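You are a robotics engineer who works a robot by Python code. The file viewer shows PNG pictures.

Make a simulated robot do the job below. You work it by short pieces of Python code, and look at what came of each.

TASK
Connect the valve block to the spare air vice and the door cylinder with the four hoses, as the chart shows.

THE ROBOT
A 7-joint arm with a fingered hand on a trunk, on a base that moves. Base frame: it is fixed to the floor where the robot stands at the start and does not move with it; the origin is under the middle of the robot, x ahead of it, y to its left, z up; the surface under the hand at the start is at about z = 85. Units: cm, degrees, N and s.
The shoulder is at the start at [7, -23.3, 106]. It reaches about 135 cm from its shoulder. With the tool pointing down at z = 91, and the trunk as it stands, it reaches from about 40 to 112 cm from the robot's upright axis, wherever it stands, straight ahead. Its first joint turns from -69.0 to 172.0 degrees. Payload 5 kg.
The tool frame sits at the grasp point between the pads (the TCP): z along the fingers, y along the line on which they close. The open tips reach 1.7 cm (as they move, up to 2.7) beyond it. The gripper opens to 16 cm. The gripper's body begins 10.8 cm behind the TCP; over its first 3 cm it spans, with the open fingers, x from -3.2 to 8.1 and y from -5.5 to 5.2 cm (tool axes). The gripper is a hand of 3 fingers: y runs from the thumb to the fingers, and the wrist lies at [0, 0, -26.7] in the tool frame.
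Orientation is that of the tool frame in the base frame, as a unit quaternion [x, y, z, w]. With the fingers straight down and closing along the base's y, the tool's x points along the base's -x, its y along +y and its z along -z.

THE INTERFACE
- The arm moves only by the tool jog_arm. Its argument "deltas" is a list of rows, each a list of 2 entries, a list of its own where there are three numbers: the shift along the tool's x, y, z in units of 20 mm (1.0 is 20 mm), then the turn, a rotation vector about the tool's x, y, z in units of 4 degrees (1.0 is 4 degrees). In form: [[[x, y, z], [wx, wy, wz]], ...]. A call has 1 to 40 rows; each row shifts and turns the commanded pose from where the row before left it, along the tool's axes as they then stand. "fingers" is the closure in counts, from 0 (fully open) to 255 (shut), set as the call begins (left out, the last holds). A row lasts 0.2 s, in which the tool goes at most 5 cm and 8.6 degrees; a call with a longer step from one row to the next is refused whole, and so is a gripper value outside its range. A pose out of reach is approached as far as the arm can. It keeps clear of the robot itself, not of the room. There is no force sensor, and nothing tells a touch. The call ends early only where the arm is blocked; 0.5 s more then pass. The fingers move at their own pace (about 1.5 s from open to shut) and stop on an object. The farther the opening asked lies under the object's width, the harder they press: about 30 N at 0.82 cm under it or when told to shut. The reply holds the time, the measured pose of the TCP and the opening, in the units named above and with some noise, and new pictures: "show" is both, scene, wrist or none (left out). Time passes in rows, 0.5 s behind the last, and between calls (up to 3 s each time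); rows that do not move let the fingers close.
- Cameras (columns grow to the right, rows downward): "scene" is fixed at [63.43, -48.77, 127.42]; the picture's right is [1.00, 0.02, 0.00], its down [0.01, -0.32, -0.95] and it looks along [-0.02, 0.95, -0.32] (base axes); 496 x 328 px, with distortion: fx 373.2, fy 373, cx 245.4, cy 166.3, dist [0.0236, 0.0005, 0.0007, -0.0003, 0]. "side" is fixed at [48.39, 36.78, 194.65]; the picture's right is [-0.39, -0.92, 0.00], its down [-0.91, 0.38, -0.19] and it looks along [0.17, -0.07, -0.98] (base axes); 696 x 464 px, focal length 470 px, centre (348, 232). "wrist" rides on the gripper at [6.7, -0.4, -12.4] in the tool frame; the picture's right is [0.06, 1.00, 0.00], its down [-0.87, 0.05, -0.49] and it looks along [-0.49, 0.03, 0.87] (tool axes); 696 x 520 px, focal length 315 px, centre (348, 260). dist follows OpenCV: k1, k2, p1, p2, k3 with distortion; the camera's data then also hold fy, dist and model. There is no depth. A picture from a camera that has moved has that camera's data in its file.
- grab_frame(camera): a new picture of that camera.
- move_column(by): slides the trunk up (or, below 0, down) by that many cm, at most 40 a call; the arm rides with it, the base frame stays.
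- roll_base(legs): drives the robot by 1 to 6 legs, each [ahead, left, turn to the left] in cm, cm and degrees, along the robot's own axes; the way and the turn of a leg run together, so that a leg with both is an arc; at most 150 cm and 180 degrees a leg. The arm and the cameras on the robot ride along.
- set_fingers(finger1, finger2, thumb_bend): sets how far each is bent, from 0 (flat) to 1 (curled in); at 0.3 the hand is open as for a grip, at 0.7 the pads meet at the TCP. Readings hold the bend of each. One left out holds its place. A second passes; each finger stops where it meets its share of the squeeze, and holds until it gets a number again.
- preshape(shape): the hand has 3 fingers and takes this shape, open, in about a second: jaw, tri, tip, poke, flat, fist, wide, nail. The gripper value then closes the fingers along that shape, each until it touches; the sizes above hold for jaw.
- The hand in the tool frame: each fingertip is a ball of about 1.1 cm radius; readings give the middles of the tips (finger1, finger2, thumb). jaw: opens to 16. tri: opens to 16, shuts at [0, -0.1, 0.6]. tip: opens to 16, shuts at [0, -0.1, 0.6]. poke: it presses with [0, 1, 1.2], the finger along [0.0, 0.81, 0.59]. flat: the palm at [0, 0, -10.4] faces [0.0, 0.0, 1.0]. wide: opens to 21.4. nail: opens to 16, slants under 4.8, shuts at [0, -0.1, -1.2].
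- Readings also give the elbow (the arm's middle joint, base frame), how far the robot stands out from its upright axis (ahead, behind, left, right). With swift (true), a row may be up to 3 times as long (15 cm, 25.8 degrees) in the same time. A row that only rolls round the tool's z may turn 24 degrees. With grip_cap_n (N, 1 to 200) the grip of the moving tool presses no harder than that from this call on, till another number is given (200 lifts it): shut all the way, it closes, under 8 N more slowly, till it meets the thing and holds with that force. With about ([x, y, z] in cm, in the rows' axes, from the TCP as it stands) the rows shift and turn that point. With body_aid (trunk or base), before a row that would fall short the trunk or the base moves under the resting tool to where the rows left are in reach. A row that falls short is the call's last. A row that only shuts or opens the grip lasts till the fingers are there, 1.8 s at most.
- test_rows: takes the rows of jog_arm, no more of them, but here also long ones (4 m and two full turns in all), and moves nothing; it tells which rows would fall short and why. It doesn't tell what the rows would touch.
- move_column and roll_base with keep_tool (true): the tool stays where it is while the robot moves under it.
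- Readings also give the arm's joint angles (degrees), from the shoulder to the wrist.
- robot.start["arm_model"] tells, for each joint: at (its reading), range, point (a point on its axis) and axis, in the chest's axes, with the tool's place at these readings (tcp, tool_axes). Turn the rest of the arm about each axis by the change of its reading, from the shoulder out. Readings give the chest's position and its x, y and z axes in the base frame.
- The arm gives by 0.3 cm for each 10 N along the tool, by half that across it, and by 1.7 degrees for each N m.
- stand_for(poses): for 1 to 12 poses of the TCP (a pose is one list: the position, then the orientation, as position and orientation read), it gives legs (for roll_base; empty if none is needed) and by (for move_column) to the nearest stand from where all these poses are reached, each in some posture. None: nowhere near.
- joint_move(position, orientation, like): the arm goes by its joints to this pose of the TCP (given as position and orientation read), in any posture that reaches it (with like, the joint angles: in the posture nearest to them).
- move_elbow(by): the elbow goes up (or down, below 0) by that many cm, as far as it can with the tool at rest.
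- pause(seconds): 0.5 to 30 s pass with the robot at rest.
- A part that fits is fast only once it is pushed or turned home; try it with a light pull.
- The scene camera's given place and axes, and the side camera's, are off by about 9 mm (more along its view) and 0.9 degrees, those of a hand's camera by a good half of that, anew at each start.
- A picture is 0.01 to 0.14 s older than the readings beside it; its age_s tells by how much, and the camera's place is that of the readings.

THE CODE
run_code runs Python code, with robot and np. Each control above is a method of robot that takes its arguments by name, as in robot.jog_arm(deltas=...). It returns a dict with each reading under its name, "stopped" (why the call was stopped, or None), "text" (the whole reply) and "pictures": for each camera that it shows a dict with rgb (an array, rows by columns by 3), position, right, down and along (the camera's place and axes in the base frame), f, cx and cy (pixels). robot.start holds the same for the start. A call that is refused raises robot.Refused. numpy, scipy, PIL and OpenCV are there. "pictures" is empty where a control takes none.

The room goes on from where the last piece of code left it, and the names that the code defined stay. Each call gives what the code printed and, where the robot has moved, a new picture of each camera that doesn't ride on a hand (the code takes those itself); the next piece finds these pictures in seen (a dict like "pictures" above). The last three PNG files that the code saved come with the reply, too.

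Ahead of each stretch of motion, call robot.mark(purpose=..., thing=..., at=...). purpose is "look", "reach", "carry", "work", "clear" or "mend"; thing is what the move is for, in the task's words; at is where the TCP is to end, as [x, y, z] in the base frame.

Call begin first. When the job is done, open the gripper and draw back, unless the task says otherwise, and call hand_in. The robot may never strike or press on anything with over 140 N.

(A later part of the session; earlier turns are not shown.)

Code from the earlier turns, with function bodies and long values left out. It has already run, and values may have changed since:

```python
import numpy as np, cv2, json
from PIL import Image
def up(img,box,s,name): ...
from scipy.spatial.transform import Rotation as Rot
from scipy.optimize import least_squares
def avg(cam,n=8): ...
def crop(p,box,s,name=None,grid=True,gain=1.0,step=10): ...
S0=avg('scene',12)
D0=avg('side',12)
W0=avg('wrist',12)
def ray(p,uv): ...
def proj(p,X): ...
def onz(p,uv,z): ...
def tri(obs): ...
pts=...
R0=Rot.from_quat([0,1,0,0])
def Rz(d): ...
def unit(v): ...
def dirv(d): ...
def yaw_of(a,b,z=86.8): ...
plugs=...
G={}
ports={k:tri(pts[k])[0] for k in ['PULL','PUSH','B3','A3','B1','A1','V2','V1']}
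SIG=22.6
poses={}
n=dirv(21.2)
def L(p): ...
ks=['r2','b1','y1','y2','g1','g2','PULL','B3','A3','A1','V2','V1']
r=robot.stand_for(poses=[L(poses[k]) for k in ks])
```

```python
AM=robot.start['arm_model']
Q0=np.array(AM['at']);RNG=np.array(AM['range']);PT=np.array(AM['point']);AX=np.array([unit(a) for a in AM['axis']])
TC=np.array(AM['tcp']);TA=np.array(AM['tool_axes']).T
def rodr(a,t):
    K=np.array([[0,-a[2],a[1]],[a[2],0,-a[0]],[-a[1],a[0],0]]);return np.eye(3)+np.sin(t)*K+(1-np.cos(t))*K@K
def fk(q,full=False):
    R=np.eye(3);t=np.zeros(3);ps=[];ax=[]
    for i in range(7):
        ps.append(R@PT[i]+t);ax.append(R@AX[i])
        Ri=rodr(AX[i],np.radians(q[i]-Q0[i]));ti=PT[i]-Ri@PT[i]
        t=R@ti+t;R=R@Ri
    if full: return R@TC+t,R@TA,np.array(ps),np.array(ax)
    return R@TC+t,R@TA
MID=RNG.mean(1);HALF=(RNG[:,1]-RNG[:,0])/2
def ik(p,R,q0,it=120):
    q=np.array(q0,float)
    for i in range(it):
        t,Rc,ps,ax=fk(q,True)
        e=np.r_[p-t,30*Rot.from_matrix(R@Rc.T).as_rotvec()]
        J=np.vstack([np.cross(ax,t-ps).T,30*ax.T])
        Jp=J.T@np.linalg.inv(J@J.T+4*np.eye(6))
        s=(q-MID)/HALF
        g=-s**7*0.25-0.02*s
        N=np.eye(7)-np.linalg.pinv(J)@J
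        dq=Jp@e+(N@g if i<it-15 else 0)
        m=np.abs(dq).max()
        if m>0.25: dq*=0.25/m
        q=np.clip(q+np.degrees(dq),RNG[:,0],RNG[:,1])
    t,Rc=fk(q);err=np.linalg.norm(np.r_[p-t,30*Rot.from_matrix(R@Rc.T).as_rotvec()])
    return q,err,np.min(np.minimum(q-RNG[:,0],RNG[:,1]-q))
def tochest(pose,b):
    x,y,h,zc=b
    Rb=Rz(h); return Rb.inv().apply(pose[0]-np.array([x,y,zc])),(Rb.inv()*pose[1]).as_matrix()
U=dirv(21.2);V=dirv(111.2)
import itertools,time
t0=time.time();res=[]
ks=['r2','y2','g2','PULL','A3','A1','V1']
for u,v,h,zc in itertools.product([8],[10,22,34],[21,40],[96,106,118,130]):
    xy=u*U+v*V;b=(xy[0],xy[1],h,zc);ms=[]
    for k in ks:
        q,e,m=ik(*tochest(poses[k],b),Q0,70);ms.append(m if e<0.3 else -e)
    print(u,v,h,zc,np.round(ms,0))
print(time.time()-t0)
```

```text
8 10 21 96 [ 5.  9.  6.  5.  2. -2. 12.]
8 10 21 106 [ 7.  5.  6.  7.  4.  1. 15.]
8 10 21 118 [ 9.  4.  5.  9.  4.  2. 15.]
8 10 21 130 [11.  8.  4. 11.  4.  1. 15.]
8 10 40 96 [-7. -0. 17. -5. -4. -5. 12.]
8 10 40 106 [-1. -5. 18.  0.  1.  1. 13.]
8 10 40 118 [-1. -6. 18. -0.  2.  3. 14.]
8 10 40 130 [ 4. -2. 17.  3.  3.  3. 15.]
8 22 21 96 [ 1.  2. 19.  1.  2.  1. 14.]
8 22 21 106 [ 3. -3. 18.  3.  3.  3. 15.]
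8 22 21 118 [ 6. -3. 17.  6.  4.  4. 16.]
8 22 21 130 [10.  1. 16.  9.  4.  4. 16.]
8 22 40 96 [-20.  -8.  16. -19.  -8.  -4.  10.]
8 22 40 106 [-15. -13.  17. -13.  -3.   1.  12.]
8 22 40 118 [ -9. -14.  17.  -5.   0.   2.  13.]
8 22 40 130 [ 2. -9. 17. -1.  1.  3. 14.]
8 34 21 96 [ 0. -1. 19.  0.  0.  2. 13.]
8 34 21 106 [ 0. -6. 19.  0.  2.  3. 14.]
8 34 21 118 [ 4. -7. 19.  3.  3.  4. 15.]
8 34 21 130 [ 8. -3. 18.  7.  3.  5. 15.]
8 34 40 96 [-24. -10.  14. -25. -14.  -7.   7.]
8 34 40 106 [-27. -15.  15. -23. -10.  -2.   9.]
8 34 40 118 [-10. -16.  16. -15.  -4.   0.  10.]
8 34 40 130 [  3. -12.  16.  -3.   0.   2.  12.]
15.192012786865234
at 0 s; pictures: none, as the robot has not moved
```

```python
def mk(u,v,h,zc): xy=u*U+v*V; return (xy[0],xy[1],h,zc)
for b in [mk(8,22,21,118),mk(8,22,21,145)]:
    for k in ks:
        q,e,m=ik(*tochest(poses[k],b),Q0,100); t,R_,ps,ax=fk(q,True); print(k,np.round(q),round(e,2),'elbow z',round(ps[3][2]+b[3]))
    print()
for u,v,h,zc in itertools.product([2,10],[22,36],[-15,0,12],[106,125,145]):
    b=mk(u,v,h,zc);ms=[]
    for k in ks:
        q,e,m=ik(*tochest(poses[k],b),Q0,70);ms.append(m if e<0.3 else -e)
    print(u,v,h,zc,np.round(ms,0))
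```

```text
r2 [ 115.   56. -122.   99.  -78.   12.   23.] 0.0 elbow z 131
y2 [ 117.   29. -111.  144.  -66.    7.  -16.] 3.45 elbow z 140
g2 [ 113.   -6. -109.   99.  -65.   19.   26.] 0.0 elbow z 139
PULL [ 119.   51. -124.   97.  -78.   17.   19.] 0.0 elbow z 135
A3 [ 124.    4. -139.   97.  -80.   23.   50.] 0.0 elbow z 147
A1 [ 123.   -8. -138.   88.  -80.   32.   52.] 0.0 elbow z 146
V1 [ 115.    5. -115.   88.  -68.   26.   61.] 0.0 elbow z 141

r2 [  80.   56. -103.   90.  -69.   -5.   16.] 0.0 elbow z 139
y2 [  83.   27. -119.  133.  -70.  -25.  -29.] 0.0 elbow z 138
g2 [  85.   -7. -112.   88.  -69.   -4.   15.] 0.0 elbow z 139
PULL [  87.   53. -107.   90.  -71.   -2.   14.] 0.0 elbow z 142
A3 [  98.    5. -136.   86.  -80.    4.   54.] 0.0 elbow z 150
A1 [  97.   -8. -136.   77.  -81.   13.   56.] 0.0 elbow z 149
V1 [  90.    5. -112.   81.  -68.    4.   54.] 0.0 elbow z 144

2 22 -15 106 [ 12.  22. -23.  11. -18. -31. -25.]
2 22 -15 125 [ 13.  18. -27.  12. -18. -32. -26.]
2 22 -15 145 [ 13.  16. -29.  12. -21. -36. -30.]
2 22 0 106 [ 10.  16.  -6.   9.   0. -14.  -5.]
2 22 0 125 [ 13.  16.  -8.  12.   1. -13.  -2.]
2 22 0 145 [ 15.  17.  -9.  14.   0. -16.  -4.]
2 22 12 106 [ 7. 10.  8.  7.  2.  0. 12.]
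2 22 12 125 [11. 10.  7. 10.  3.  0. 14.]
2 22 12 145 [15. 16.  6. 14.  2.  0. 13.]
2 36 -15 106 [  9.  20.  -6.   2.  -6. -18. -11.]
2 36 -15 125 [ 10.  19.  -9.  10.  -5. -18. -10.]
2 36 -15 145 [ 14.  17. -10.  15.  -6. -21. -13.]
2 36 0 106 [ 7. 13. 10.  6.  2.  0. 10.]
2 36 0 125 [11. 14.  8. 10.  3.  1. 12.]
2 36 0 145 [14. 16.  7. 13.  2.  0. 11.]
2 36 12 106 [ 4.  7. 19.  4.  2.  2. 14.]
2 36 12 125 [ 9.  7. 18.  8.  3.  3. 15.]
2 36 12 145 [15. 15. 16. 13.  3.  2. 15.]
10 22 -15 106 [ 13.  13. -17.  13.  -8. -21. -15.]
10 22 -15 125 [ 14.  14. -23.  14.  -9. -23. -17.]
10 22 -15 145 [ 15.  16. -23.  15. -12. -27. -19.]
10 22 0 106 [11.  6. -2. 10.  5. -6.  4.]
10 22 0 125 [13.  7. -5. 13.  4. -6.  4.]
10 22 0 145 [15. 16. -6. 15.  2. -8.  3.]
10 22 12 106 [ 7.  0. 10.  7.  5.  4. 17.]
10 22 12 125 [11.  1.  7. 10.  5.  4. 16.]
10 22 12 145 [15. 13.  7. 14.  4.  1. 15.]
10 36 -15 106 [10. 10. -1. 10.  2. -8.  1.]
10 36 -15 125 [13. 11. -6. 12.  2. -9.  0.]
10 36 -15 145 [ 14.  17.  -5.  14.   1. -12.  -1.]
10 36 0 106 [ 8.  3. 12.  7.  5.  5. 17.]
10 36 0 125 [11.  4.  9. 11.  5.  4. 17.]
10 36 0 145 [15. 15.  9. 14.  4.  2. 15.]
10 36 12 106 [ 4. -4. 21.  3.  4.  5. 16.]
10 36 12 125 [ 9. -3. 19.  8.  5.  5. 16.]
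10 36 12 145 [15. 10. 16. 14.  4.  4. 16.]
at 0 s; pictures: none, as the robot has not moved
```

```python
ks=['r2','y2','y1','g2','PULL','B3','A3','A1','V1']
for u,v,h,zc in itertools.product([7,10],[24,30],[8,16],[128,140]):
    b=mk(u,v,h,zc);ms=[]
    for k in ks:
        q,e,m=ik(*tochest(poses[k],b),Q0,80);ms.append(m if e<0.3 else -e)
    print(u,v,h,zc,np.round(b[:2],1),np.round(ms,0))
b=mk(9,27,12,138)
for k in poses:
    q,e,m=ik(*tochest(poses[k],b),Q0,100); t,R_,ps,ax=fk(q,True); el=Rz(b[2]).apply(ps[3])+[b[0],b[1],b[3]]; print(k,np.round(q),round(e,2),'elbow',np.round(el))
# chart geometry
for nm,a,c in [('TR',(443.5,20),(283,-8)),('TL',(321.5,26),(75,162)),('BL',(315,131),(158,210)),('BR',(418,173.5),(307,79))]:
    X,e=tri([(S0,a),(D0,c)]); print(nm,X,X@U,X@V,e)
```

```text
7 24 8 128 [-2.2 24.9] [12.  7. 14.  5. 11. 14.  4.  2. 14.]
7 24 8 140 [-2.2 24.9] [14. 13. 17.  5. 13. 15.  3.  0. 13.]
7 24 16 128 [-2.2 24.9] [10.  3. 10. 13. 10. 13.  4.  4. 16.]
7 24 16 140 [-2.2 24.9] [13. 10. 16. 13. 13. 14.  4.  3. 15.]
7 30 8 128 [-4.3 30.5] [11.  5. 12. 11. 11. 14.  5.  3. 16.]
7 30 8 140 [-4.3 30.5] [14. 12. 16. 10. 13. 15.  4.  2. 15.]
7 30 16 128 [-4.3 30.5] [ 9.  1.  8. 18.  9. 12.  4.  4. 16.]
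7 30 16 140 [-4.3 30.5] [13.  8. 14. 16. 12. 14.  4.  4. 16.]
10 24 8 128 [ 0.6 26. ] [12.  3. 10.  5. 11. 15.  5.  3. 15.]
10 24 8 140 [ 0.6 26. ] [14. 10. 16.  5. 13. 15.  4.  2. 15.]
10 24 16 128 [ 0.6 26. ] [10. -1.  6. 13.  9. 13.  5.  5. 16.]
10 24 16 140 [ 0.6 26. ] [13.  6. 13. 12. 12. 14.  5.  4. 16.]
10 30 8 128 [-1.5 31.6] [11.  1.  8. 11. 11. 14.  5.  4. 17.]
10 30 8 140 [-1.5 31.6] [14.  8. 15. 10. 13. 15.  5.  3. 16.]
10 30 16 128 [-1.5 31.6] [ 9. -3.  4. 18.  9. 12.  5.  5. 16.]
10 30 16 140 [-1.5 31.6] [13.  5. 11. 17. 12. 14.  4.  4. 16.]
r1 [  91.   44. -110.   91.  -71.    1.   21.] 0.0 elbow [ 60. -19. 138.]
r2 [  90.   47. -109.   87.  -71.    1.   14.] 0.0 elbow [ 58. -22. 137.]
b1 [  92.   36. -112.  100.  -69.   -2.  -13.] 0.0 elbow [ 63. -12. 139.]
b2 [  92.   35. -112.  105.  -69.   -3.   -9.] 0.0 elbow [ 63. -12. 139.]
y1 [  93.   25. -117.  131.  -68.  -14.  -34.] 0.0 elbow [ 65.  -2. 139.]
y2 [  93.   25. -118.  137.  -69.  -18.  -32.] 0.0 elbow [ 65.  -2. 139.]
g1 [  92.   -9. -111.   90.  -68.    2.   10.] 0.0 elbow [ 61.  31. 139.]
g2 [  92.  -12. -111.   94.  -68.    1.   16.] 0.0 elbow [ 60.  33. 139.]
PULL [  95.   44. -112.   87.  -72.    5.   11.] 0.0 elbow [ 59. -20. 141.]
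PUSH [  96.   37. -113.   93.  -71.    4.   24.] 0.0 elbow [ 62. -13. 142.]
B3 [  97.   30. -113.   94.  -70.    5.   33.] 0.0 elbow [ 64.  -6. 143.]
A3 [ 104.   -0. -135.   87.  -79.    7.   49.] 0.0 elbow [ 63.  22. 150.]
B1 [  97.   18. -113.   93.  -69.    6.   43.] 0.0 elbow [ 66.   5. 144.]
A1 [ 104.  -13. -135.   80.  -81.   15.   53.] 0.0 elbow [ 59.  33. 149.]
V2 [  97.    5. -113.   88.  -68.    8.   51.] 0.0 elbow [ 65.  18. 144.]
V1 [  97.   -1. -112.   83.  -68.   10.   53.] 0.0 elbow [ 64.  23. 144.]
TR [ 98.24  26.54 130.66] 101.1865164372129 -10.781126490808523 [array([-1.7,  1.1]), array([-0. , -2.2])]
TL [ 82.97  63.64 131.44] 100.36590521805158 29.32673408434582 [array([ 1.9, -0.9]), array([1.3, 3.8])]
BL [ 83.17  63.83 101.3 ] 100.62457090798802 29.430526195405648 [array([ 2.2, -0.7]), array([1.2, 3.2])]
BR [ 98.25  25.17 101.42] 100.70651029312555 -12.065330026155499 [array([ 2.7, -1. ]), array([0.4, 2.7])]
at 0 s; pictures: none, as the robot has not moved
```

```python
robot.mark(purpose='reach',thing='red hose plug',at=[85.0,7.0,88.0])
r=robot.move_column(by=30,keep_tool=True); print(r['text'])
r=robot.roll_base(legs=[[0,28.5,14]],keep_tool=True); print(r['text'])
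last=r
```

```text
clock: 5.0
position: [59.65, -4.02, 121.69]
orientation: [0.0, 1.0, 0.0, -0.001]
width: 16.01
shape: jaw
bend: [0.3, 0.3, 0.3]
fingertips: [[1.53, 8.96, 0.69], [-1.49, 9.06, 0.68], [0.01, -9.18, 0.58]]
joint angles: [131.5, 25.3, -112.6, 122.7, -66.7, 29.3, 96.0]
elbow: [47.09, -43.93, 169.58]
trunk travel left (down, up): [-75.0, 19.0]
robot x, y, heading: [-0.12, -0.03, 0.1]
stands out: [65.2, 28.0, 28.0, 53.5]
chest position: [0.55, -0.35, 136.05]
chest axes: [[1.0, 0.0, -0.004], [0.0, 1.0, 0.0029], [0.004, -0.0029, 1.0]]
clock: 11.6
position: [59.57, -3.78, 121.63]
orientation: [-0.004, 1.0, 0.002, 0.002]
width: 16.02
shape: jaw
bend: [0.3, 0.3, 0.3]
fingertips: [[1.5, 9.05, 0.64], [-1.49, 8.94, 0.59], [0.01, -9.18, 0.58]]
joint angles: [159.7, 64.0, -145.6, 127.8, -83.4, 25.8, 65.4]
elbow: [32.97, -37.45, 159.82]
trunk travel left (down, up): [-75.0, 19.0]
robot x, y, heading: [-3.6, 28.38, 14.2]
stands out: [59.6, 28.0, 28.0, 83.6]
chest position: [-3.08, 27.72, 136.04]
chest axes: [[0.9697, 0.2443, -0.0026], [-0.2443, 0.9697, 0.0054], [0.0038, -0.0046, 1.0]]
at 12 s; pictures: scene, side
```

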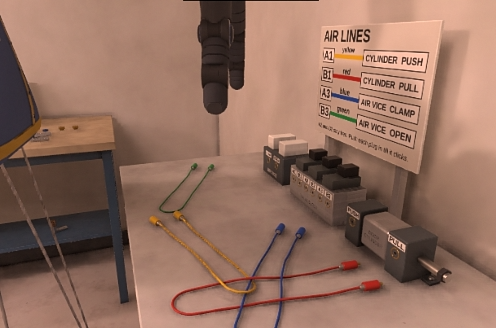

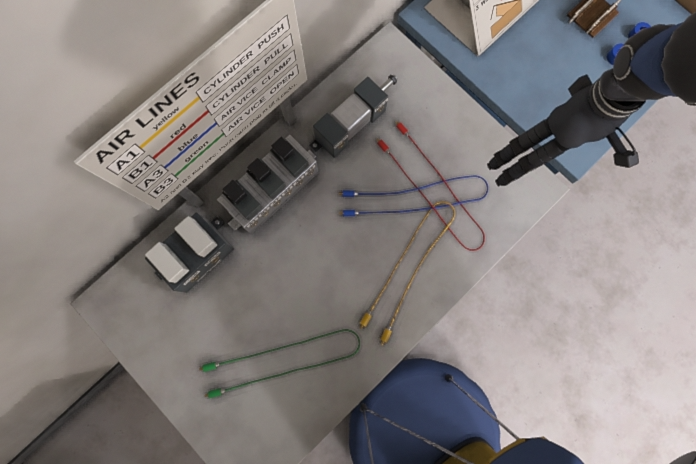

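```python
from scipy.spatial.transform import Slerp
def camR(p): 
    M=np.array([p['right'],p['down'],p['along']]).T; u,s,vt=np.linalg.svd(M); return u@vt
def pose_of(r): return np.array(r['position'],float),Rot.from_quat(r['orientation'])
# nominal camera in tool frame
_p,_R=pose_of(robot.start); _w=robot.start['pictures']['wrist']
CT_t=_R.inv().apply(_w['position']-_p); CT_R=_R.inv().as_matrix()@camR(_w)
print(CT_t,CT_R)
def tool_of(p):
    R=camR(p)@CT_R.T; return p['position']-R@CT_t,Rot.from_matrix(R)
W1=avg('wrist',8)
CMD=list(tool_of(W1))
LOG=[]
def rows_for(start,wps,vmax=2.5,wmax=5.0,ease=True,nmin=2):
    P=[start[0]]+[np.array(w[0],float) for w in wps]; Rs=[start[1]]+[w[1] for w in wps]
    seg=[max(np.linalg.norm(P[i+1]-P[i])/vmax,np.degrees((Rs[i+1]*Rs[i].inv()).magnitude())/wmax,1e-6) for i in range(len(wps))]
    T=np.r_[0,np.cumsum(seg)]
    n=max(nmin,int(np.ceil(T[-1]+(2 if ease and T[-1]>2 else 0))))
    w=np.ones(n)
    if ease and n>=5: w[0]=w[-1]=0.35; w[1]=w[-2]=0.75
    s=np.r_[0,np.cumsum(w)]/w.sum()*T[-1]; s=np.clip(s,0,T[-1])
    sl=Slerp(T,Rot.concatenate(Rs)); P=np.array(P)
    pp=np.stack([np.interp(s,T,P[:,i]) for i in range(3)],1); RR=sl(s)
    rows=[]
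    for i in range(n):
        rows.append([(RR[i].inv().apply(pp[i+1]-pp[i])/2).tolist(),(np.degrees((RR[i].inv()*RR[i+1]).as_rotvec())/4).tolist()])
    return rows
def brief(r):
    print('t',r['clock'],'pos',r['position'],'w',r['width'],'bend',r['bend'],'tips',r['fingertips'],'q',r['joint angles'],'stopped',r['stopped'])
def go(wps,vmax=2.5,wmax=5.0,test=True,ease=True,nmin=2,start=None,**kw):
    global last,CMD
    rows=rows_for(start or CMD,wps,vmax,wmax,ease,nmin)
    assert len(rows)<=40,len(rows)
    if test:
        t=robot.test_rows(deltas=rows)
        if 'short' in t['text'] and not TESTOK(t): print('TEST:',t['text']); raise RuntimeError('would fall short')
    r=robot.jog_arm(deltas=rows,**kw); last=r; LOG.append(r)
    CMD=[np.array(wps[-1][0],float),wps[-1][1]]
    p,R=pose_of(r); brief(r); print('   err',p-CMD[0],np.degrees((R*CMD[1].inv()).as_rotvec()))
    return r
print(robot.test_rows(deltas=rows_for(CMD,[([73,2,106],Rz(22)*R0)])))
```

```text
[  6.71  -0.48 -12.43] [[ 0.06 -0.87 -0.49]
 [ 1.    0.05  0.03]
 [-0.   -0.49  0.87]]
{'stopped': None, 'text': 'every row is in reach\nfingertips at the last pose, as now bent (base frame): [[68.1, 10.0, 105.4], [70.9, 11.1, 105.4], [76.3, -6.3, 105.5]]', 'every row is in reach': '', 'fingertips at the last pose, as now bent (base frame)': [[68.1, 10.0, 105.4], [70.9, 11.1, 105.4], [76.3, -6.3, 105.5]], 'pictures': {}}
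at 12 s; pictures: scene, side
```

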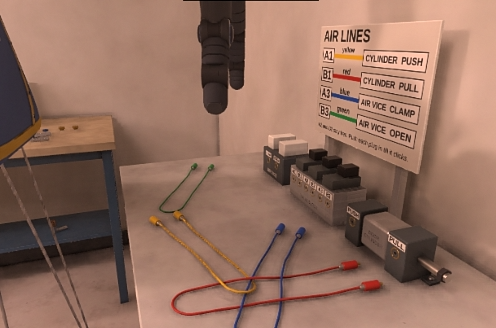

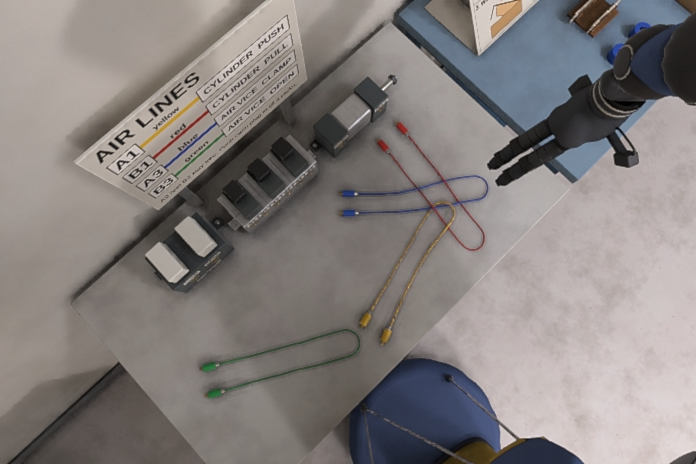

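```python
def TESTOK(t): return t['text'].startswith('every row is in reach')
robot.mark(purpose='reach',thing='red hose plug',at=[85.0,7.0,88.0])
r=robot.preshape(shape='nail'); brief(r)
r=go([([74,2,104],Rz(26)*R0)],fingers=200)
W2=avg('wrist',8); S2=avg('scene',8)
crop(W2,(0,0,696,520),1.8,'a.png',step=50,gain=1.3)
c=proj(S2,CMD[0]); crop(S2,(c[0]-70,c[1]-100,c[0]+70,c[1]+30),7,'b.png',gain=2.0)
```

```text
t 12.5 pos [59.58, -3.77, 121.64] w 16.02 bend [0.3, 0.3, 0.3] tips [[1.5, 9.05, 0.64], [-1.49, 8.94, 0.59], [0.01, -9.18, 0.58]] q [159.7, 63.9, -145.5, 127.8, -83.4, 25.8, 65.4] stopped None
t 15.9 pos [73.76, 2.19, 104.0] w 3.19 bend [0.66, 0.66, 0.51] tips [[1.58, 2.85, -1.21], [-1.53, 2.9, -1.21], [0.05, -2.87, -1.26]] q [124.2, 57.1, -132.0, 111.7, -72.0, 11.6, 38.2] stopped None
   err [-0.24  0.19  0.  ] [ 0.16 -0.2  -0.23]
at 16 s; pictures: scene, side, a.png, b.png
```

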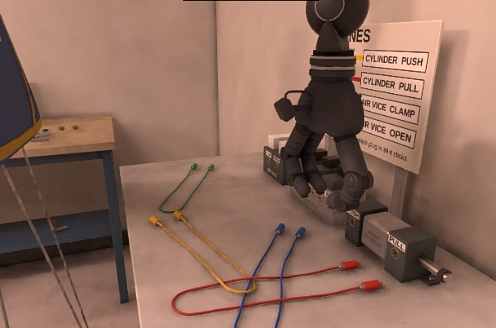

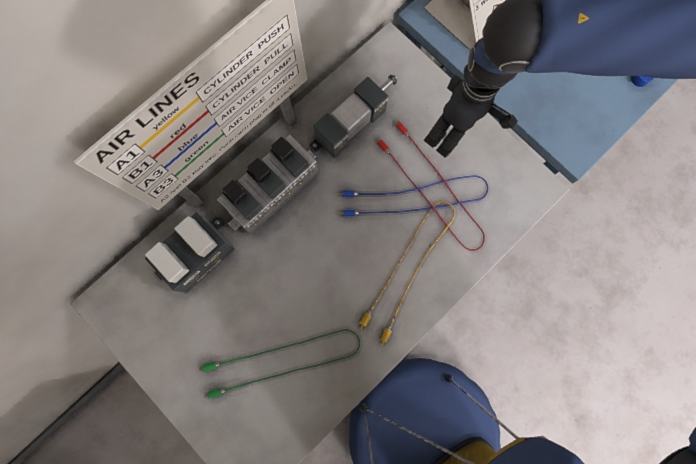

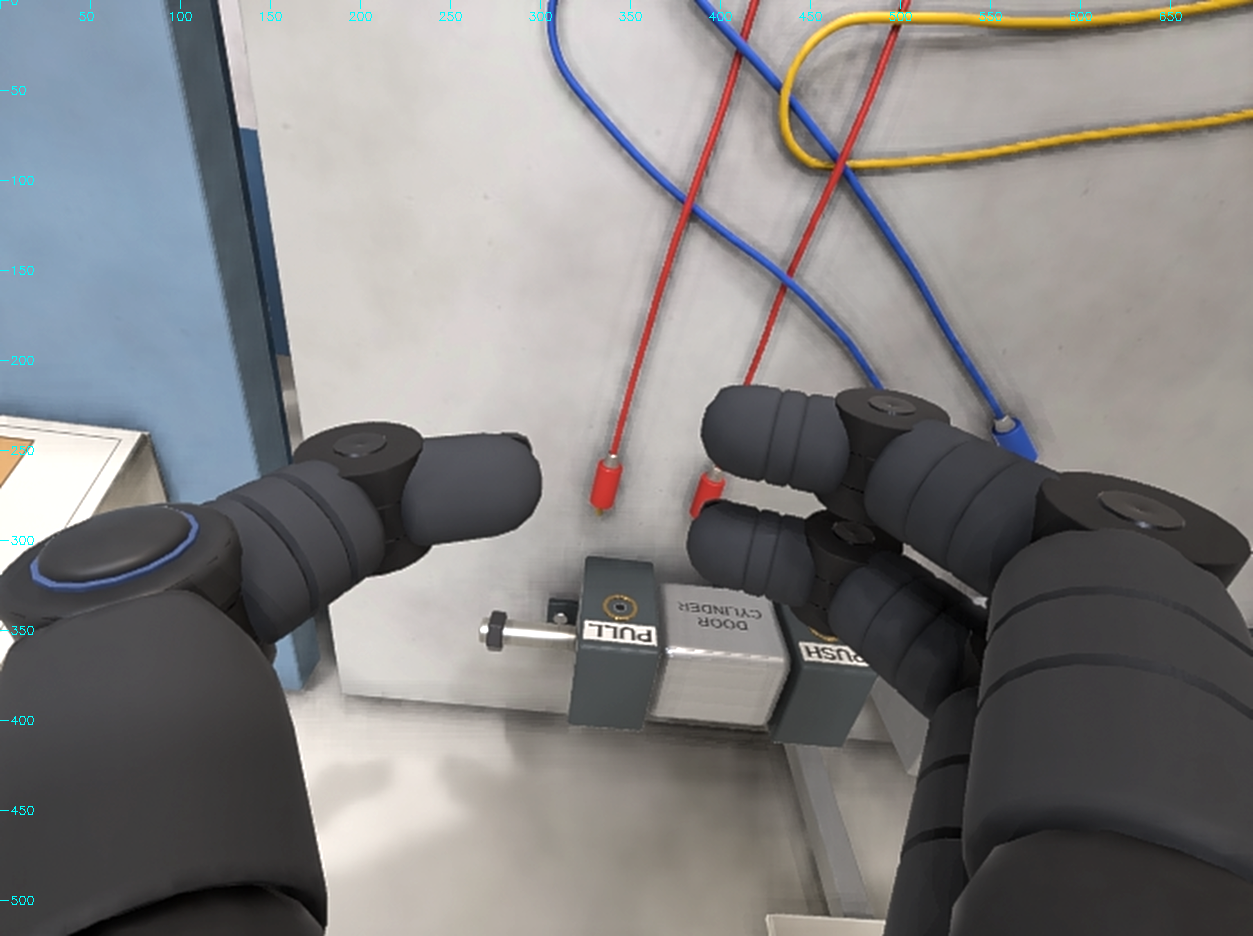

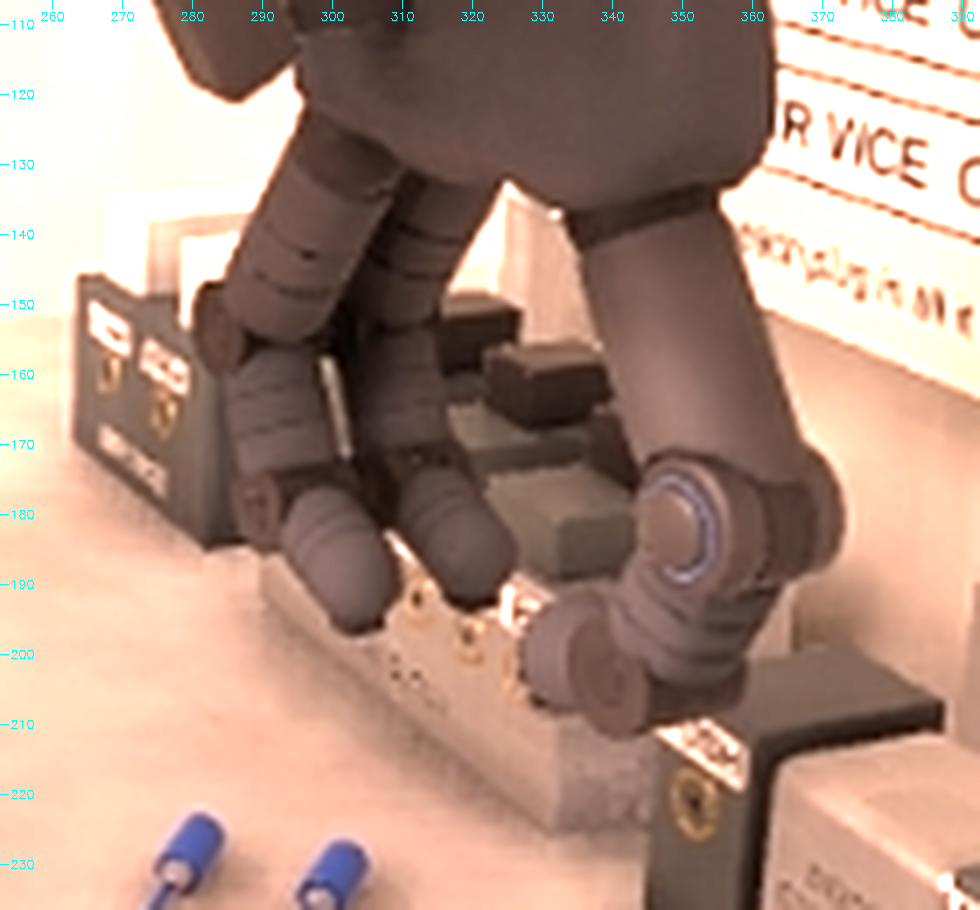

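```python
crop(W2,(255,235,495,425),5.5,'a.png',gain=1.4)
crop(W2,(315,240,375,360),10,'b.png',gain=1.4,step=5)
crop(W1,(360,200,560,380),6,'c.png',gain=1.3)
print(robot.start['fingertips'])
```

```text
[[1.53, 8.96, 0.69], [-1.49, 9.06, 0.68], [0.01, -9.18, 0.58]]
at 16 s; pictures: a.png, b.png, c.png
```

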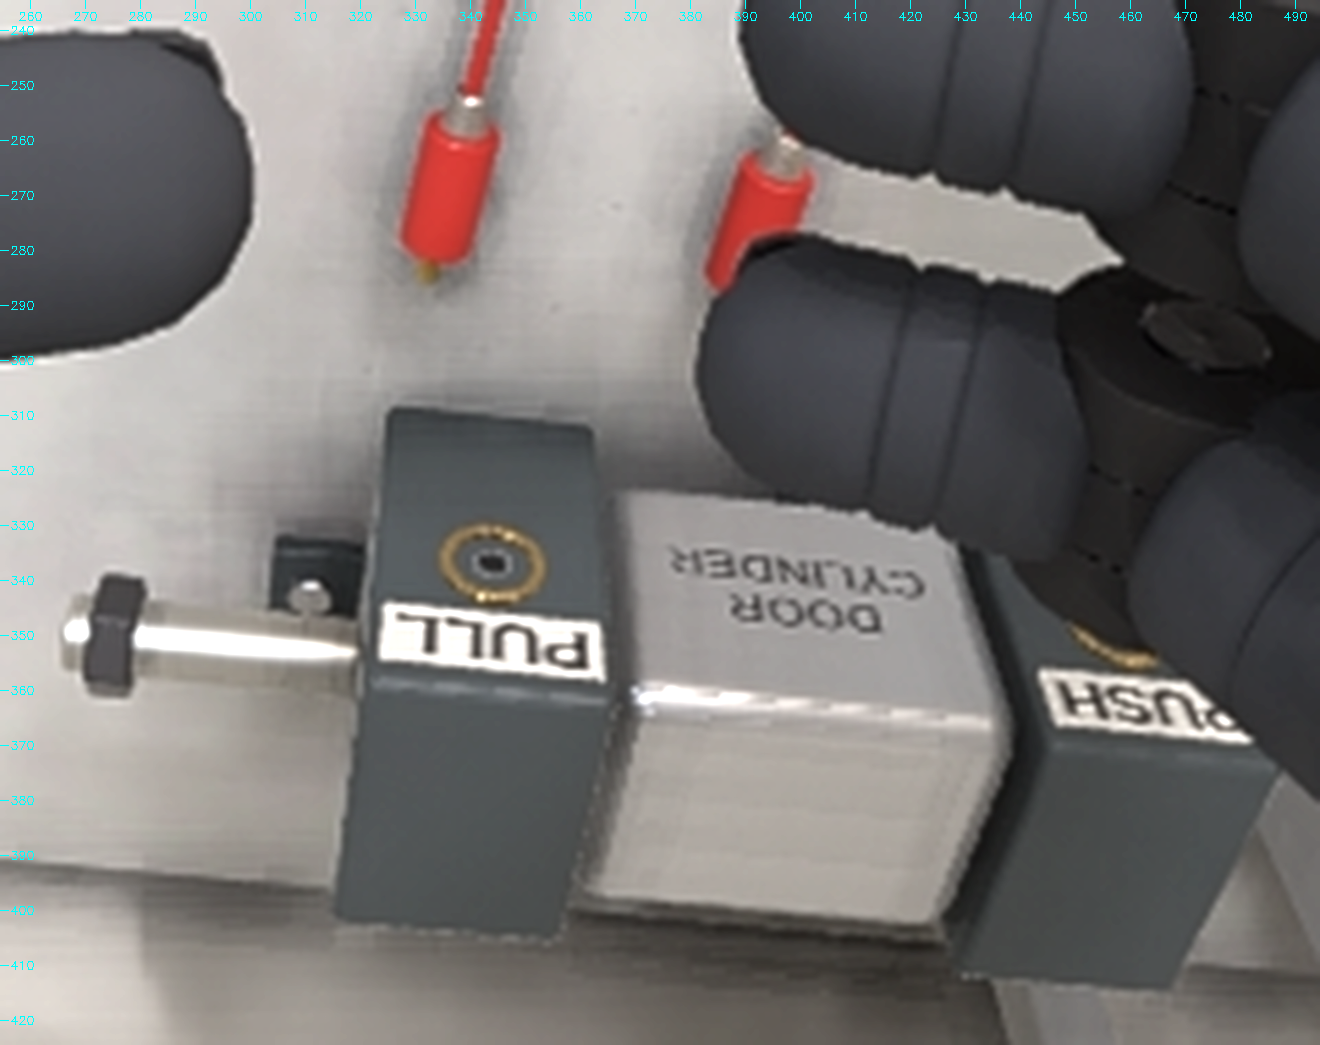

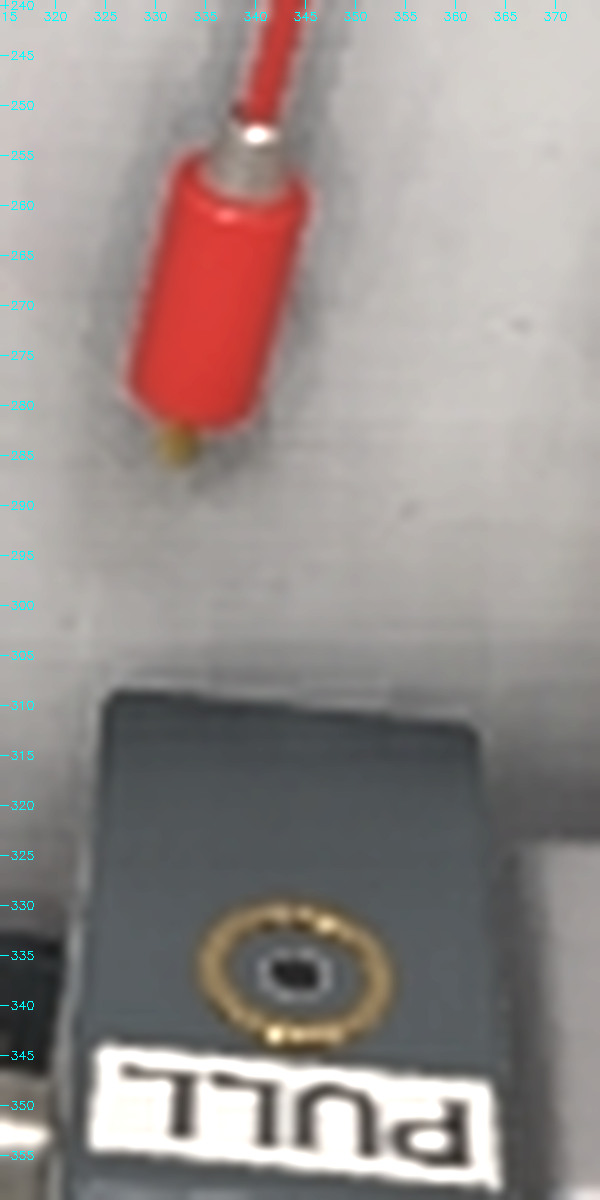

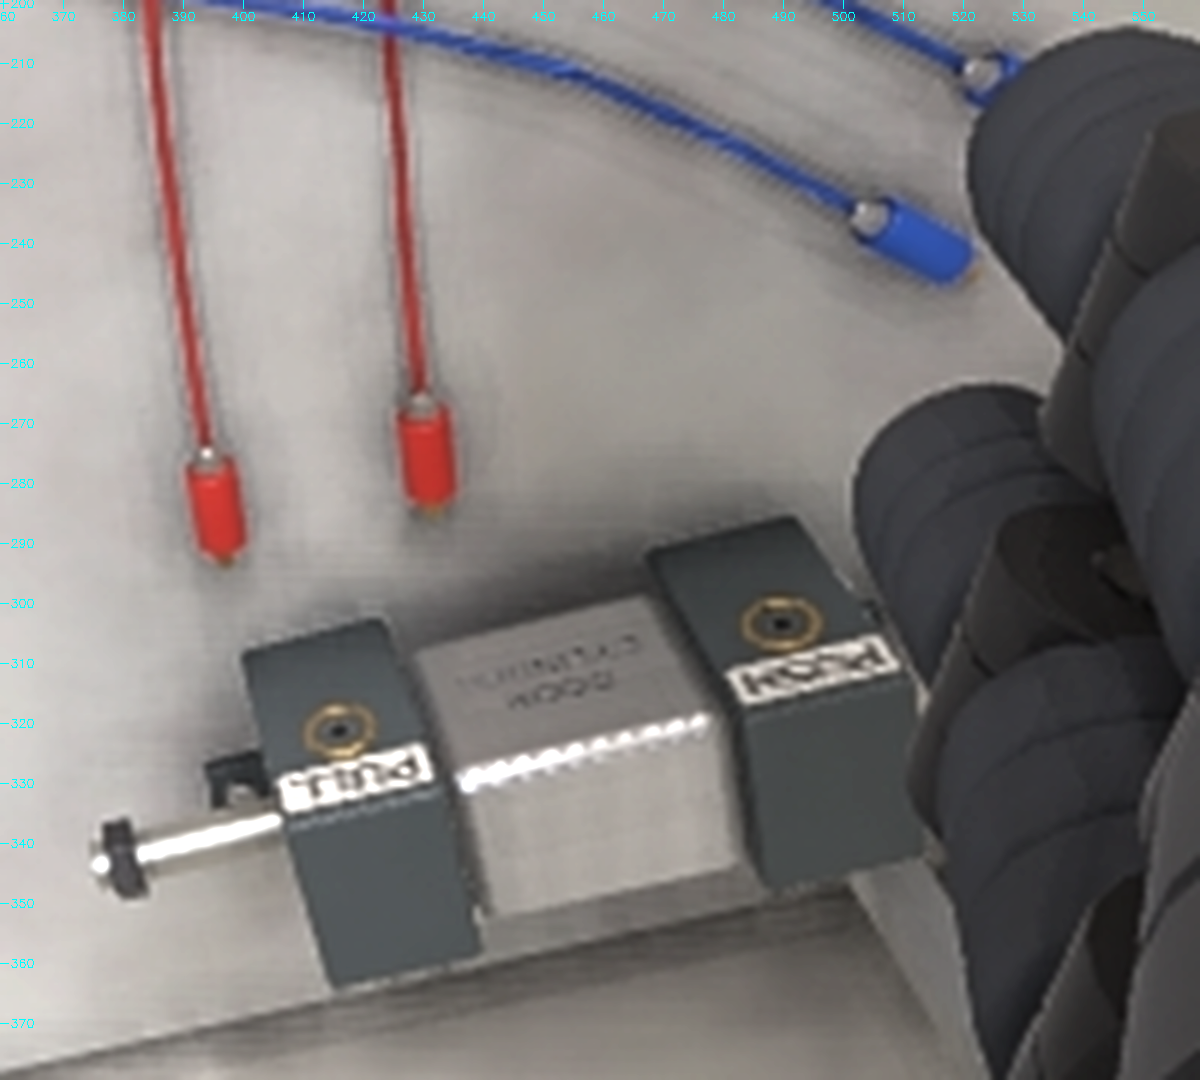

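```python
from scipy.ndimage import map_coordinates, gaussian_filter
def gray(p): return p['rgb'].astype(float)@[0.3,0.59,0.11]
def sphere_edges(p,Xc,rad,a0,a1,search=14,n=25,sign=1):
    # silhouette edge points of a dark ball between image angles a0..a1
    d=Xc-p['position'];D=np.linalg.norm(d);d/=D
    e1=unit(p['right']-d*(d@p['right']));e2=np.cross(d,e1)
    al=np.arcsin(rad/D);g=gaussian_filter(gray(p),0.6);out=[]
    c=proj(p,Xc)
    for a in np.radians(np.linspace(a0,a1,n)):
        q=proj(p,p['position']+d*np.cos(al)+np.sin(al)*(e1*np.cos(a)+e2*np.sin(a)))
        nn=unit(q-c);s=np.arange(-search,search,0.1)
        pr=map_coordinates(g,[q[1]+s*nn[1],q[0]+s*nn[0]],order=3,mode='nearest');gr=np.gradient(pr)*sign
        i=np.argmax(gr)
        if gr[i]>1.0: out.append(q+s[i]*nn)
    return np.array(out)
def tipw(p,t):
    P,R=tool_of(p);return P+R.apply(t)
T2=[[1.5,2.87,-1.21],[-1.5,2.88,-1.21],[0,-2.87,-1.26]]
T1=[[1.5,9.03,0.65],[-1.5,9.03,0.65],[0,-9.18,0.58]]
FE=[]
for p,t,rad,a0,a1,typ in [(W2,T2[0],1.1,110,235,0),(W2,T2[1],1.1,105,190,0),(W2,T2[2],1.2,-15,75,1),(W1,T1[0],1.1,150,290,0),(W1,T1[1],1.1,150,280,0),(W1,T1[2],1.2,-110,20,1)]:
    e=sphere_edges(p,tipw(p,t),rad,a0,a1); FE.append((p,t,typ,e))
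for p,nm,box in [(W2,'a.png',(220,190,470,350)),(W1,'b.png',(100,180,600,340))]:
    s=5 if p is W2 else 2.6
    im=crop(p,box,s,gain=1.5,step=20)
    for q,t,typ,e in FE:
        if q is p:
            for x,y in e: cv2.circle(im,(int((x-box[0]+.5)*s),int((y-box[1]+.5)*s)),2,(255,0,0),-1)
            x,y=proj(p,tipw(p,t)); cv2.circle(im,(int((x-box[0]+.5)*s),int((y-box[1]+.5)*s)),3,(0,255,0),-1)
    Image.fromarray(im).save(nm)
crop(W1,(560,0,696,90),6,'c.png')
```

```text
at 16 s; pictures: a.png, b.png, c.png
```

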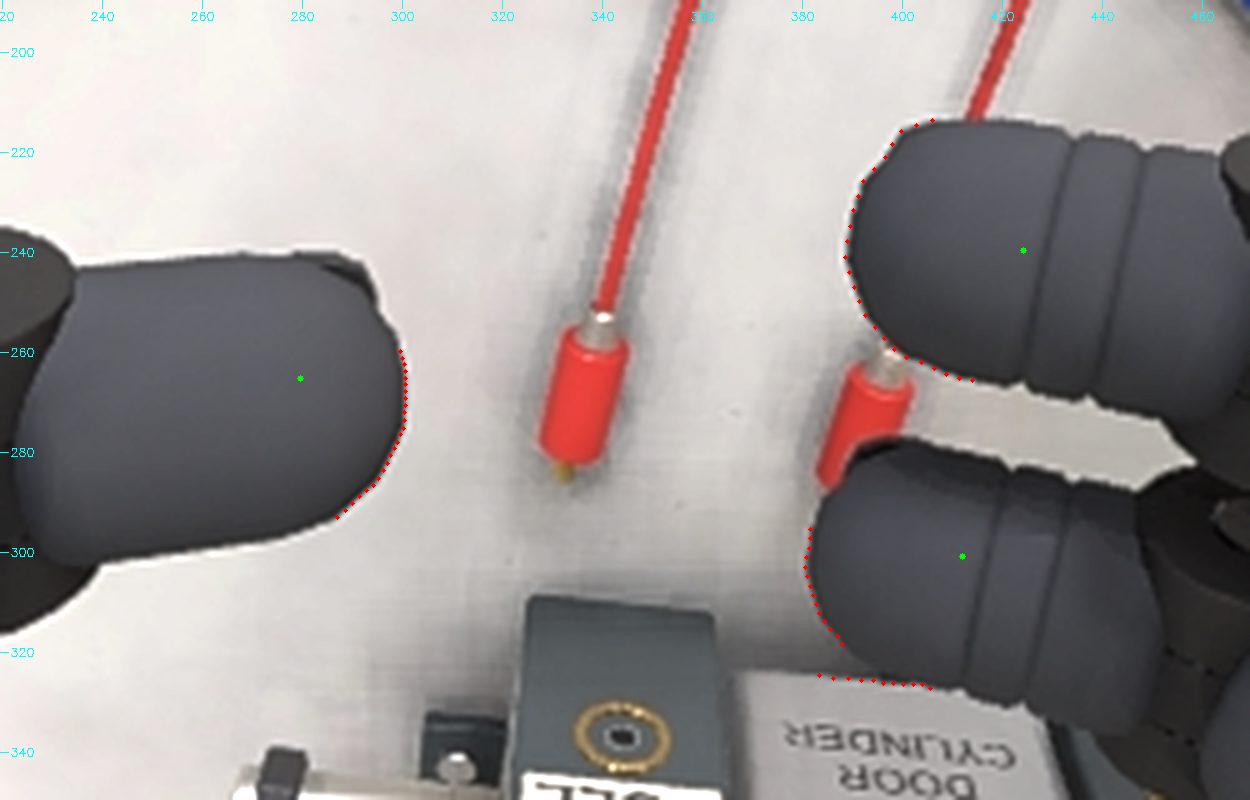

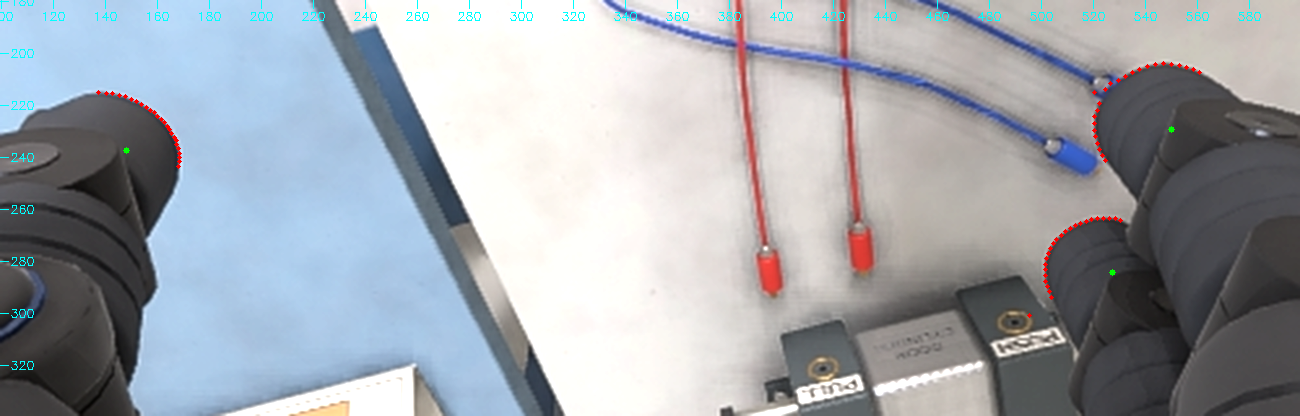

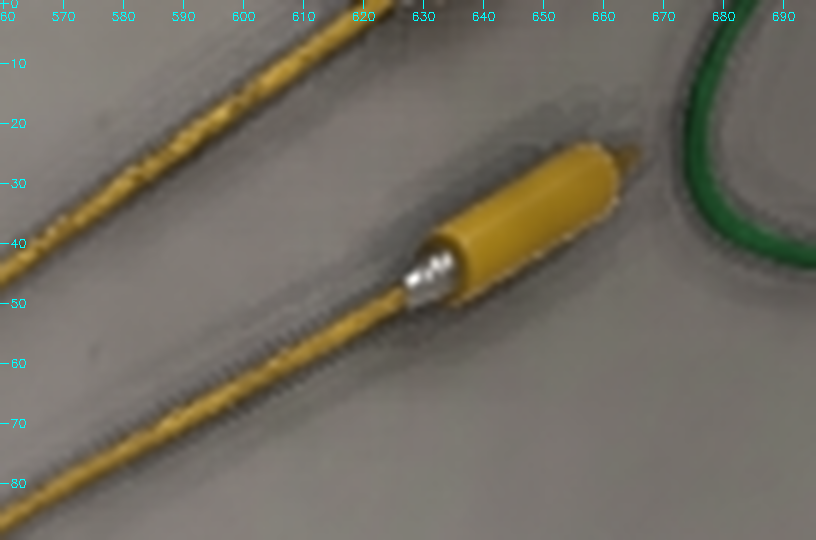

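```python
def corr(p,x):
    # x: 3 shift (camera axes), 3 turn in degrees (camera axes)
    R=camR(p);R2=R@Rot.from_rotvec(np.radians(x[3:6])).as_matrix()
    q=dict(p);q['position']=np.array(p['position'])+R@x[:3];q['right'],q['down'],q['along']=R2.T
    return q
VIEWS={'S':S0,'D':D0,'W1':W1,'W2':W2}
OBS={
'PULL':{'S':(394.3,252.2),'D':(379.5,109),'W1':(415.8,321),'W2':(343.9,336.7)},
'PUSH':{'S':(351.3,221),'D':(340.5,144),'W1':(489.7,303.2)},
'B3':{'S':(326.7,202.7),'D':(310,171.5)},'A3':{'S':(319,197.3),'D':(298.5,182)},
'B1':{'S':(298.7,182),'D':(264,213)},'A1':{'S':(293,178),'D':(253,223)},
'V2':{'S':(275.3,165),'D':(215.5,259.5)},'V1':{'S':(268,159),'D':(193.5,279)},
'c1':{'W1':(399.7,308.7),'W2':(324.7,308.5),'S':(401,281.8)},
'c2':{'W1':(422.5,302.5),'W2':(362.3,312),'S':(383.5,267.5),'D':(371.5,122)},
'c3':{'W1':(414.3,363.8),'W2':(315.2,401.8),'S':(437,235.8),'D':(367.7,76.3)},
'c4':{'W1':(439.8,358.2),'W2':(357.3,405.5),'S':(418,224.5),'D':(353.8,88.5)},
'c5':{'W1':(488.7,347.7),'W2':(427,412),'S':(387.3,206.5),'D':(327,112.7)},
'c6':{'W2':(468,414.3),'S':(373.5,198.5),'D':(312.8,125)},
'c7':{'W1':(467,291.3),'S':(357,245.8)},
'c8':{'W1':(491.7,285.3),'S':(344.3,235),'D':(334,156.7)},
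'screw':{'W1':(399.5,332),'W2':(310.8,343),'S':(430.5,277.7)},
'r2':{'W1':(395.2,284.3),'W2':(336.2,268.5),'S':(370.3,284.8),'D':(401.6,127.7)},
'r1':{'W1':(430.3,275.6),'S':(349,264.7),'D':(382.4,145)},
'b1':{'W1':(511.5,239.4),'S':(300,232),'D':(347.8,193.2)},
'b2':{'S':(279.3,228),'D':(348.5,212.5)},
'y1':{'W1':(646.3,36.7),'S':(177,214.7),'D':(365.2,319.8)},
'y2':{'S':(153.3,220),'D':(385.7,335.7)},
'g1':{'S':(210.3,166.7),'D':(208.6,366.3)},'g2':{'S':(193.5,165.7),'D':(213.8,393)},
}
FE=[(p,t,typ,e) for p,t,typ,e in FE]
FE[1]=(FE[1][0],FE[1][1],0,FE[1][3][FE[1][3][:,1]<320]); FE[0]=(FE[0][0],FE[0][1],0,FE[0][3][FE[0][3][:,1]>225]);FE[4]=(FE[4][0],FE[4][1],0,FE[4][3][FE[4][3][:,0]>499])
FLAT=['r1','r2','b1','b2','y1','y2','g1','g2']
def BA(useF=True,verbose=True):
    global CAL,PTS,ZP
    names=list(OBS);wv=[k for k in VIEWS if k[0]=='W']
    X0=np.array([tri([(VIEWS[v],uv) for v,uv in OBS[k].items()])[0] for k in names])
    def unpack(x): return x[:6],x[6:12],x[12:18],x[18:20],x[20],x[21:21+6*len(wv)].reshape(-1,6),x[21+6*len(wv):].reshape(-1,3)
    def res(x,det=False):
        w,s,d,rad,zp,dv,X=unpack(x);cams={'S':corr(S0,s),'D':corr(D0,d)}
        for k,e in zip(wv,dv): cams[k]=corr(VIEWS[k],w+e)
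        out=[];dd={}
        for k,P in zip(names,X):
            for v,uv in OBS[k].items():
                e=proj(cams[v],P)-uv;out+=list(e/(0.7 if k[0] in 'cs' else 0.4));dd[k,v]=e
            if k in FLAT: out.append((P[2]-zp)/0.04)
        if useF:
          for p,t,typ,e in FE:
            q=corr(p,w);c=tipw(p,t)-q['position'];D=np.linalg.norm(c)
            rs=np.array([ray(q,uv)[1] for uv in e[::3]]);dist=np.linalg.norm(np.cross(rs,c),axis=1)
            out+=list((dist-rad[typ])/0.08);dd['F',len(dd)]=dist-rad[typ]
        out+=list(w/[.3,.3,.45,.35,.35,.35])+list(s/[.5,.5,.9,.6,.6,.6])+list(d/[.5,.5,.9,.6,.6,.6])+list((rad-[1.1,1.2])/0.05)
        out+=list((dv/[.03,.03,.03,.05,.05,.05]).ravel())
        return dd if det else np.array(out)
    x0=np.r_[np.zeros(18),1.1,1.2,86.5,np.zeros(6*len(wv)),X0.ravel()]
    s=least_squares(res,x0,loss='soft_l1',f_scale=1.5)
    w,sc,d,rad,zp,dv,X=unpack(s.x);sd=np.sqrt(np.diag(np.linalg.inv(s.jac.T@s.jac)))
    CAL={'wrist':w,'scene':sc,'side':d};PTS=dict(zip(names,X));ZP=zp
    print('wrist',w,'+-',sd[:6]);print('scene',sc,'\nside',d,'\nrad',rad,'zp',zp,'+-',sd[20],'cost',s.cost)
    if verbose:
        for k,P in PTS.items(): print(k,P,'u,v',round(P@U,2),round(P@V,2))
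        for k,e in res(s.x,True).items():
            if k[0]=='F' or np.abs(e).max()>0.9: print(k,e)
BA(False,False);BA()
```

```text
wrist [ 0.04  0.13 -0.1   0.04  0.19  0.49] +- [0.24 0.24 0.33 0.2  0.22 0.28]
scene [ 0.26  0.16  0.21 -0.28  0.14 -0.14] 
side [ 0.03  0.28  0.19 -0.43  0.43 -0.11] 
rad [1.1 1.2] zp 86.82838931426664 +- 0.4740259673860643 cost 20.614767365030843
wrist [ 0.3  -0.03  0.27  0.19  0.05  0.61] +- [0.06 0.05 0.06 0.17 0.15 0.16]
scene [ 0.1   0.45  0.6  -0.32  0.25 -0.01] 
side [-0.04  0.37  0.68 -0.47  0.41  0.07] 
rad [1.05 1.2 ] zp 86.4126171948086 +- 0.34699025393600685 cost 26.577659148701972
PULL [89.24 10.49 90.53] u,v 86.99 -22.49
PUSH [84.65 22.52 90.53] u,v 87.06 -9.61
B3 [81.27 31.48 90.61] u,v 87.15 -0.04
A3 [80.04 34.82 90.5 ] u,v 87.22 3.52
B1 [76.34 44.66 90.59] u,v 87.32 14.03
A1 [75.17 47.76 90.55] u,v 87.35 17.34
V2 [70.79 58.29 90.68] u,v 87.07 28.74
V1 [68.69 64.2  90.65] u,v 87.25 35.02
c1 [90.18  8.31 85.95] u,v 87.08 -24.86
c2 [88.54 12.59 85.88] u,v 87.1 -20.28
c3 [96.3  10.75 93.87] u,v 93.67 -24.8
c4 [94.74 15.07 93.83] u,v 93.78 -20.21
c5 [91.85 22.79 93.8 ] u,v 93.87 -11.96
c6 [90.15 26.98 93.77] u,v 93.81 -7.44
c7 [85.65 20.45 85.79] u,v 87.25 -11.91
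c8 [83.96 24.55 86.01] u,v 87.15 -7.47
screw [95.61  9.07 86.42] u,v 92.42 -26.12
r2 [84.28  6.7  86.42] u,v 81.0 -24.23
r1 [82.1  12.69 86.41] u,v 81.13 -17.86
b1 [74.32 25.02 86.4 ] u,v 78.33 -3.55
b2 [69.96 26.73 86.41] u,v 74.89 -0.38
y1 [45.78 32.96 86.42] u,v 54.61 14.18
y2 [40.72 30.12 86.41] u,v 48.86 13.35
g1 [50.01 68.76 86.41] u,v 71.49 46.02
g2 [44.27 69.65 86.41] u,v 66.46 48.93
('c5', 'W1') [-1.76  0.2 ]
('c5', 'W2') [ 1.83 -0.23]
('F', 70) [-0.07 -0.07 -0.01  0.01  0.04  0.05  0.07]
('F', 71) [0.   0.03 0.03 0.07 0.05]
('F', 72) [ 0.    0.01 -0.    0.01  0.01 -0.    0.01 -0.01  0.01]
('F', 73) [-0.05 -0.05 -0.03 -0.01  0.06  0.01  0.01 -0.01 -0.04]
('F', 74) [-0.01 -0.03 -0.03 -0.03 -0.03 -0.03 -0.01 -0.02]
('F', 75) [-0.06 -0.04 -0.02 -0.01  0.    0.01  0.03  0.03  0.02]
at 16 s; pictures: none, as the robot has not moved
```

```python
def C(p,cam): return corr(p,CAL[cam])
r=robot.set_fingers(finger1=0.61,finger2=0.61,thumb_bend=0.61); brief(r)
W3=avg('wrist',8); S3=avg('scene',8); T3=r['fingertips']
crop(W3,(0,0,696,520),1.8,'a.png',step=50,gain=1.3)
c=proj(S3,CMD[0]); crop(S3,(c[0]-70,c[1]-100,c[0]+70,c[1]+30),7,'b.png',gain=2.0)
```

```text
t 17.2 pos [73.75, 2.17, 103.99] w 2.85 bend [0.66, 0.66, 0.62] tips [[1.5, 2.07, 0.08], [-1.55, 2.03, 0.12], [-0.03, -1.91, -0.31]] q [124.2, 57.1, -132.0, 111.7, -72.0, 11.6, 38.2] stopped None
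at 17 s; pictures: scene, side, a.png, b.png
```

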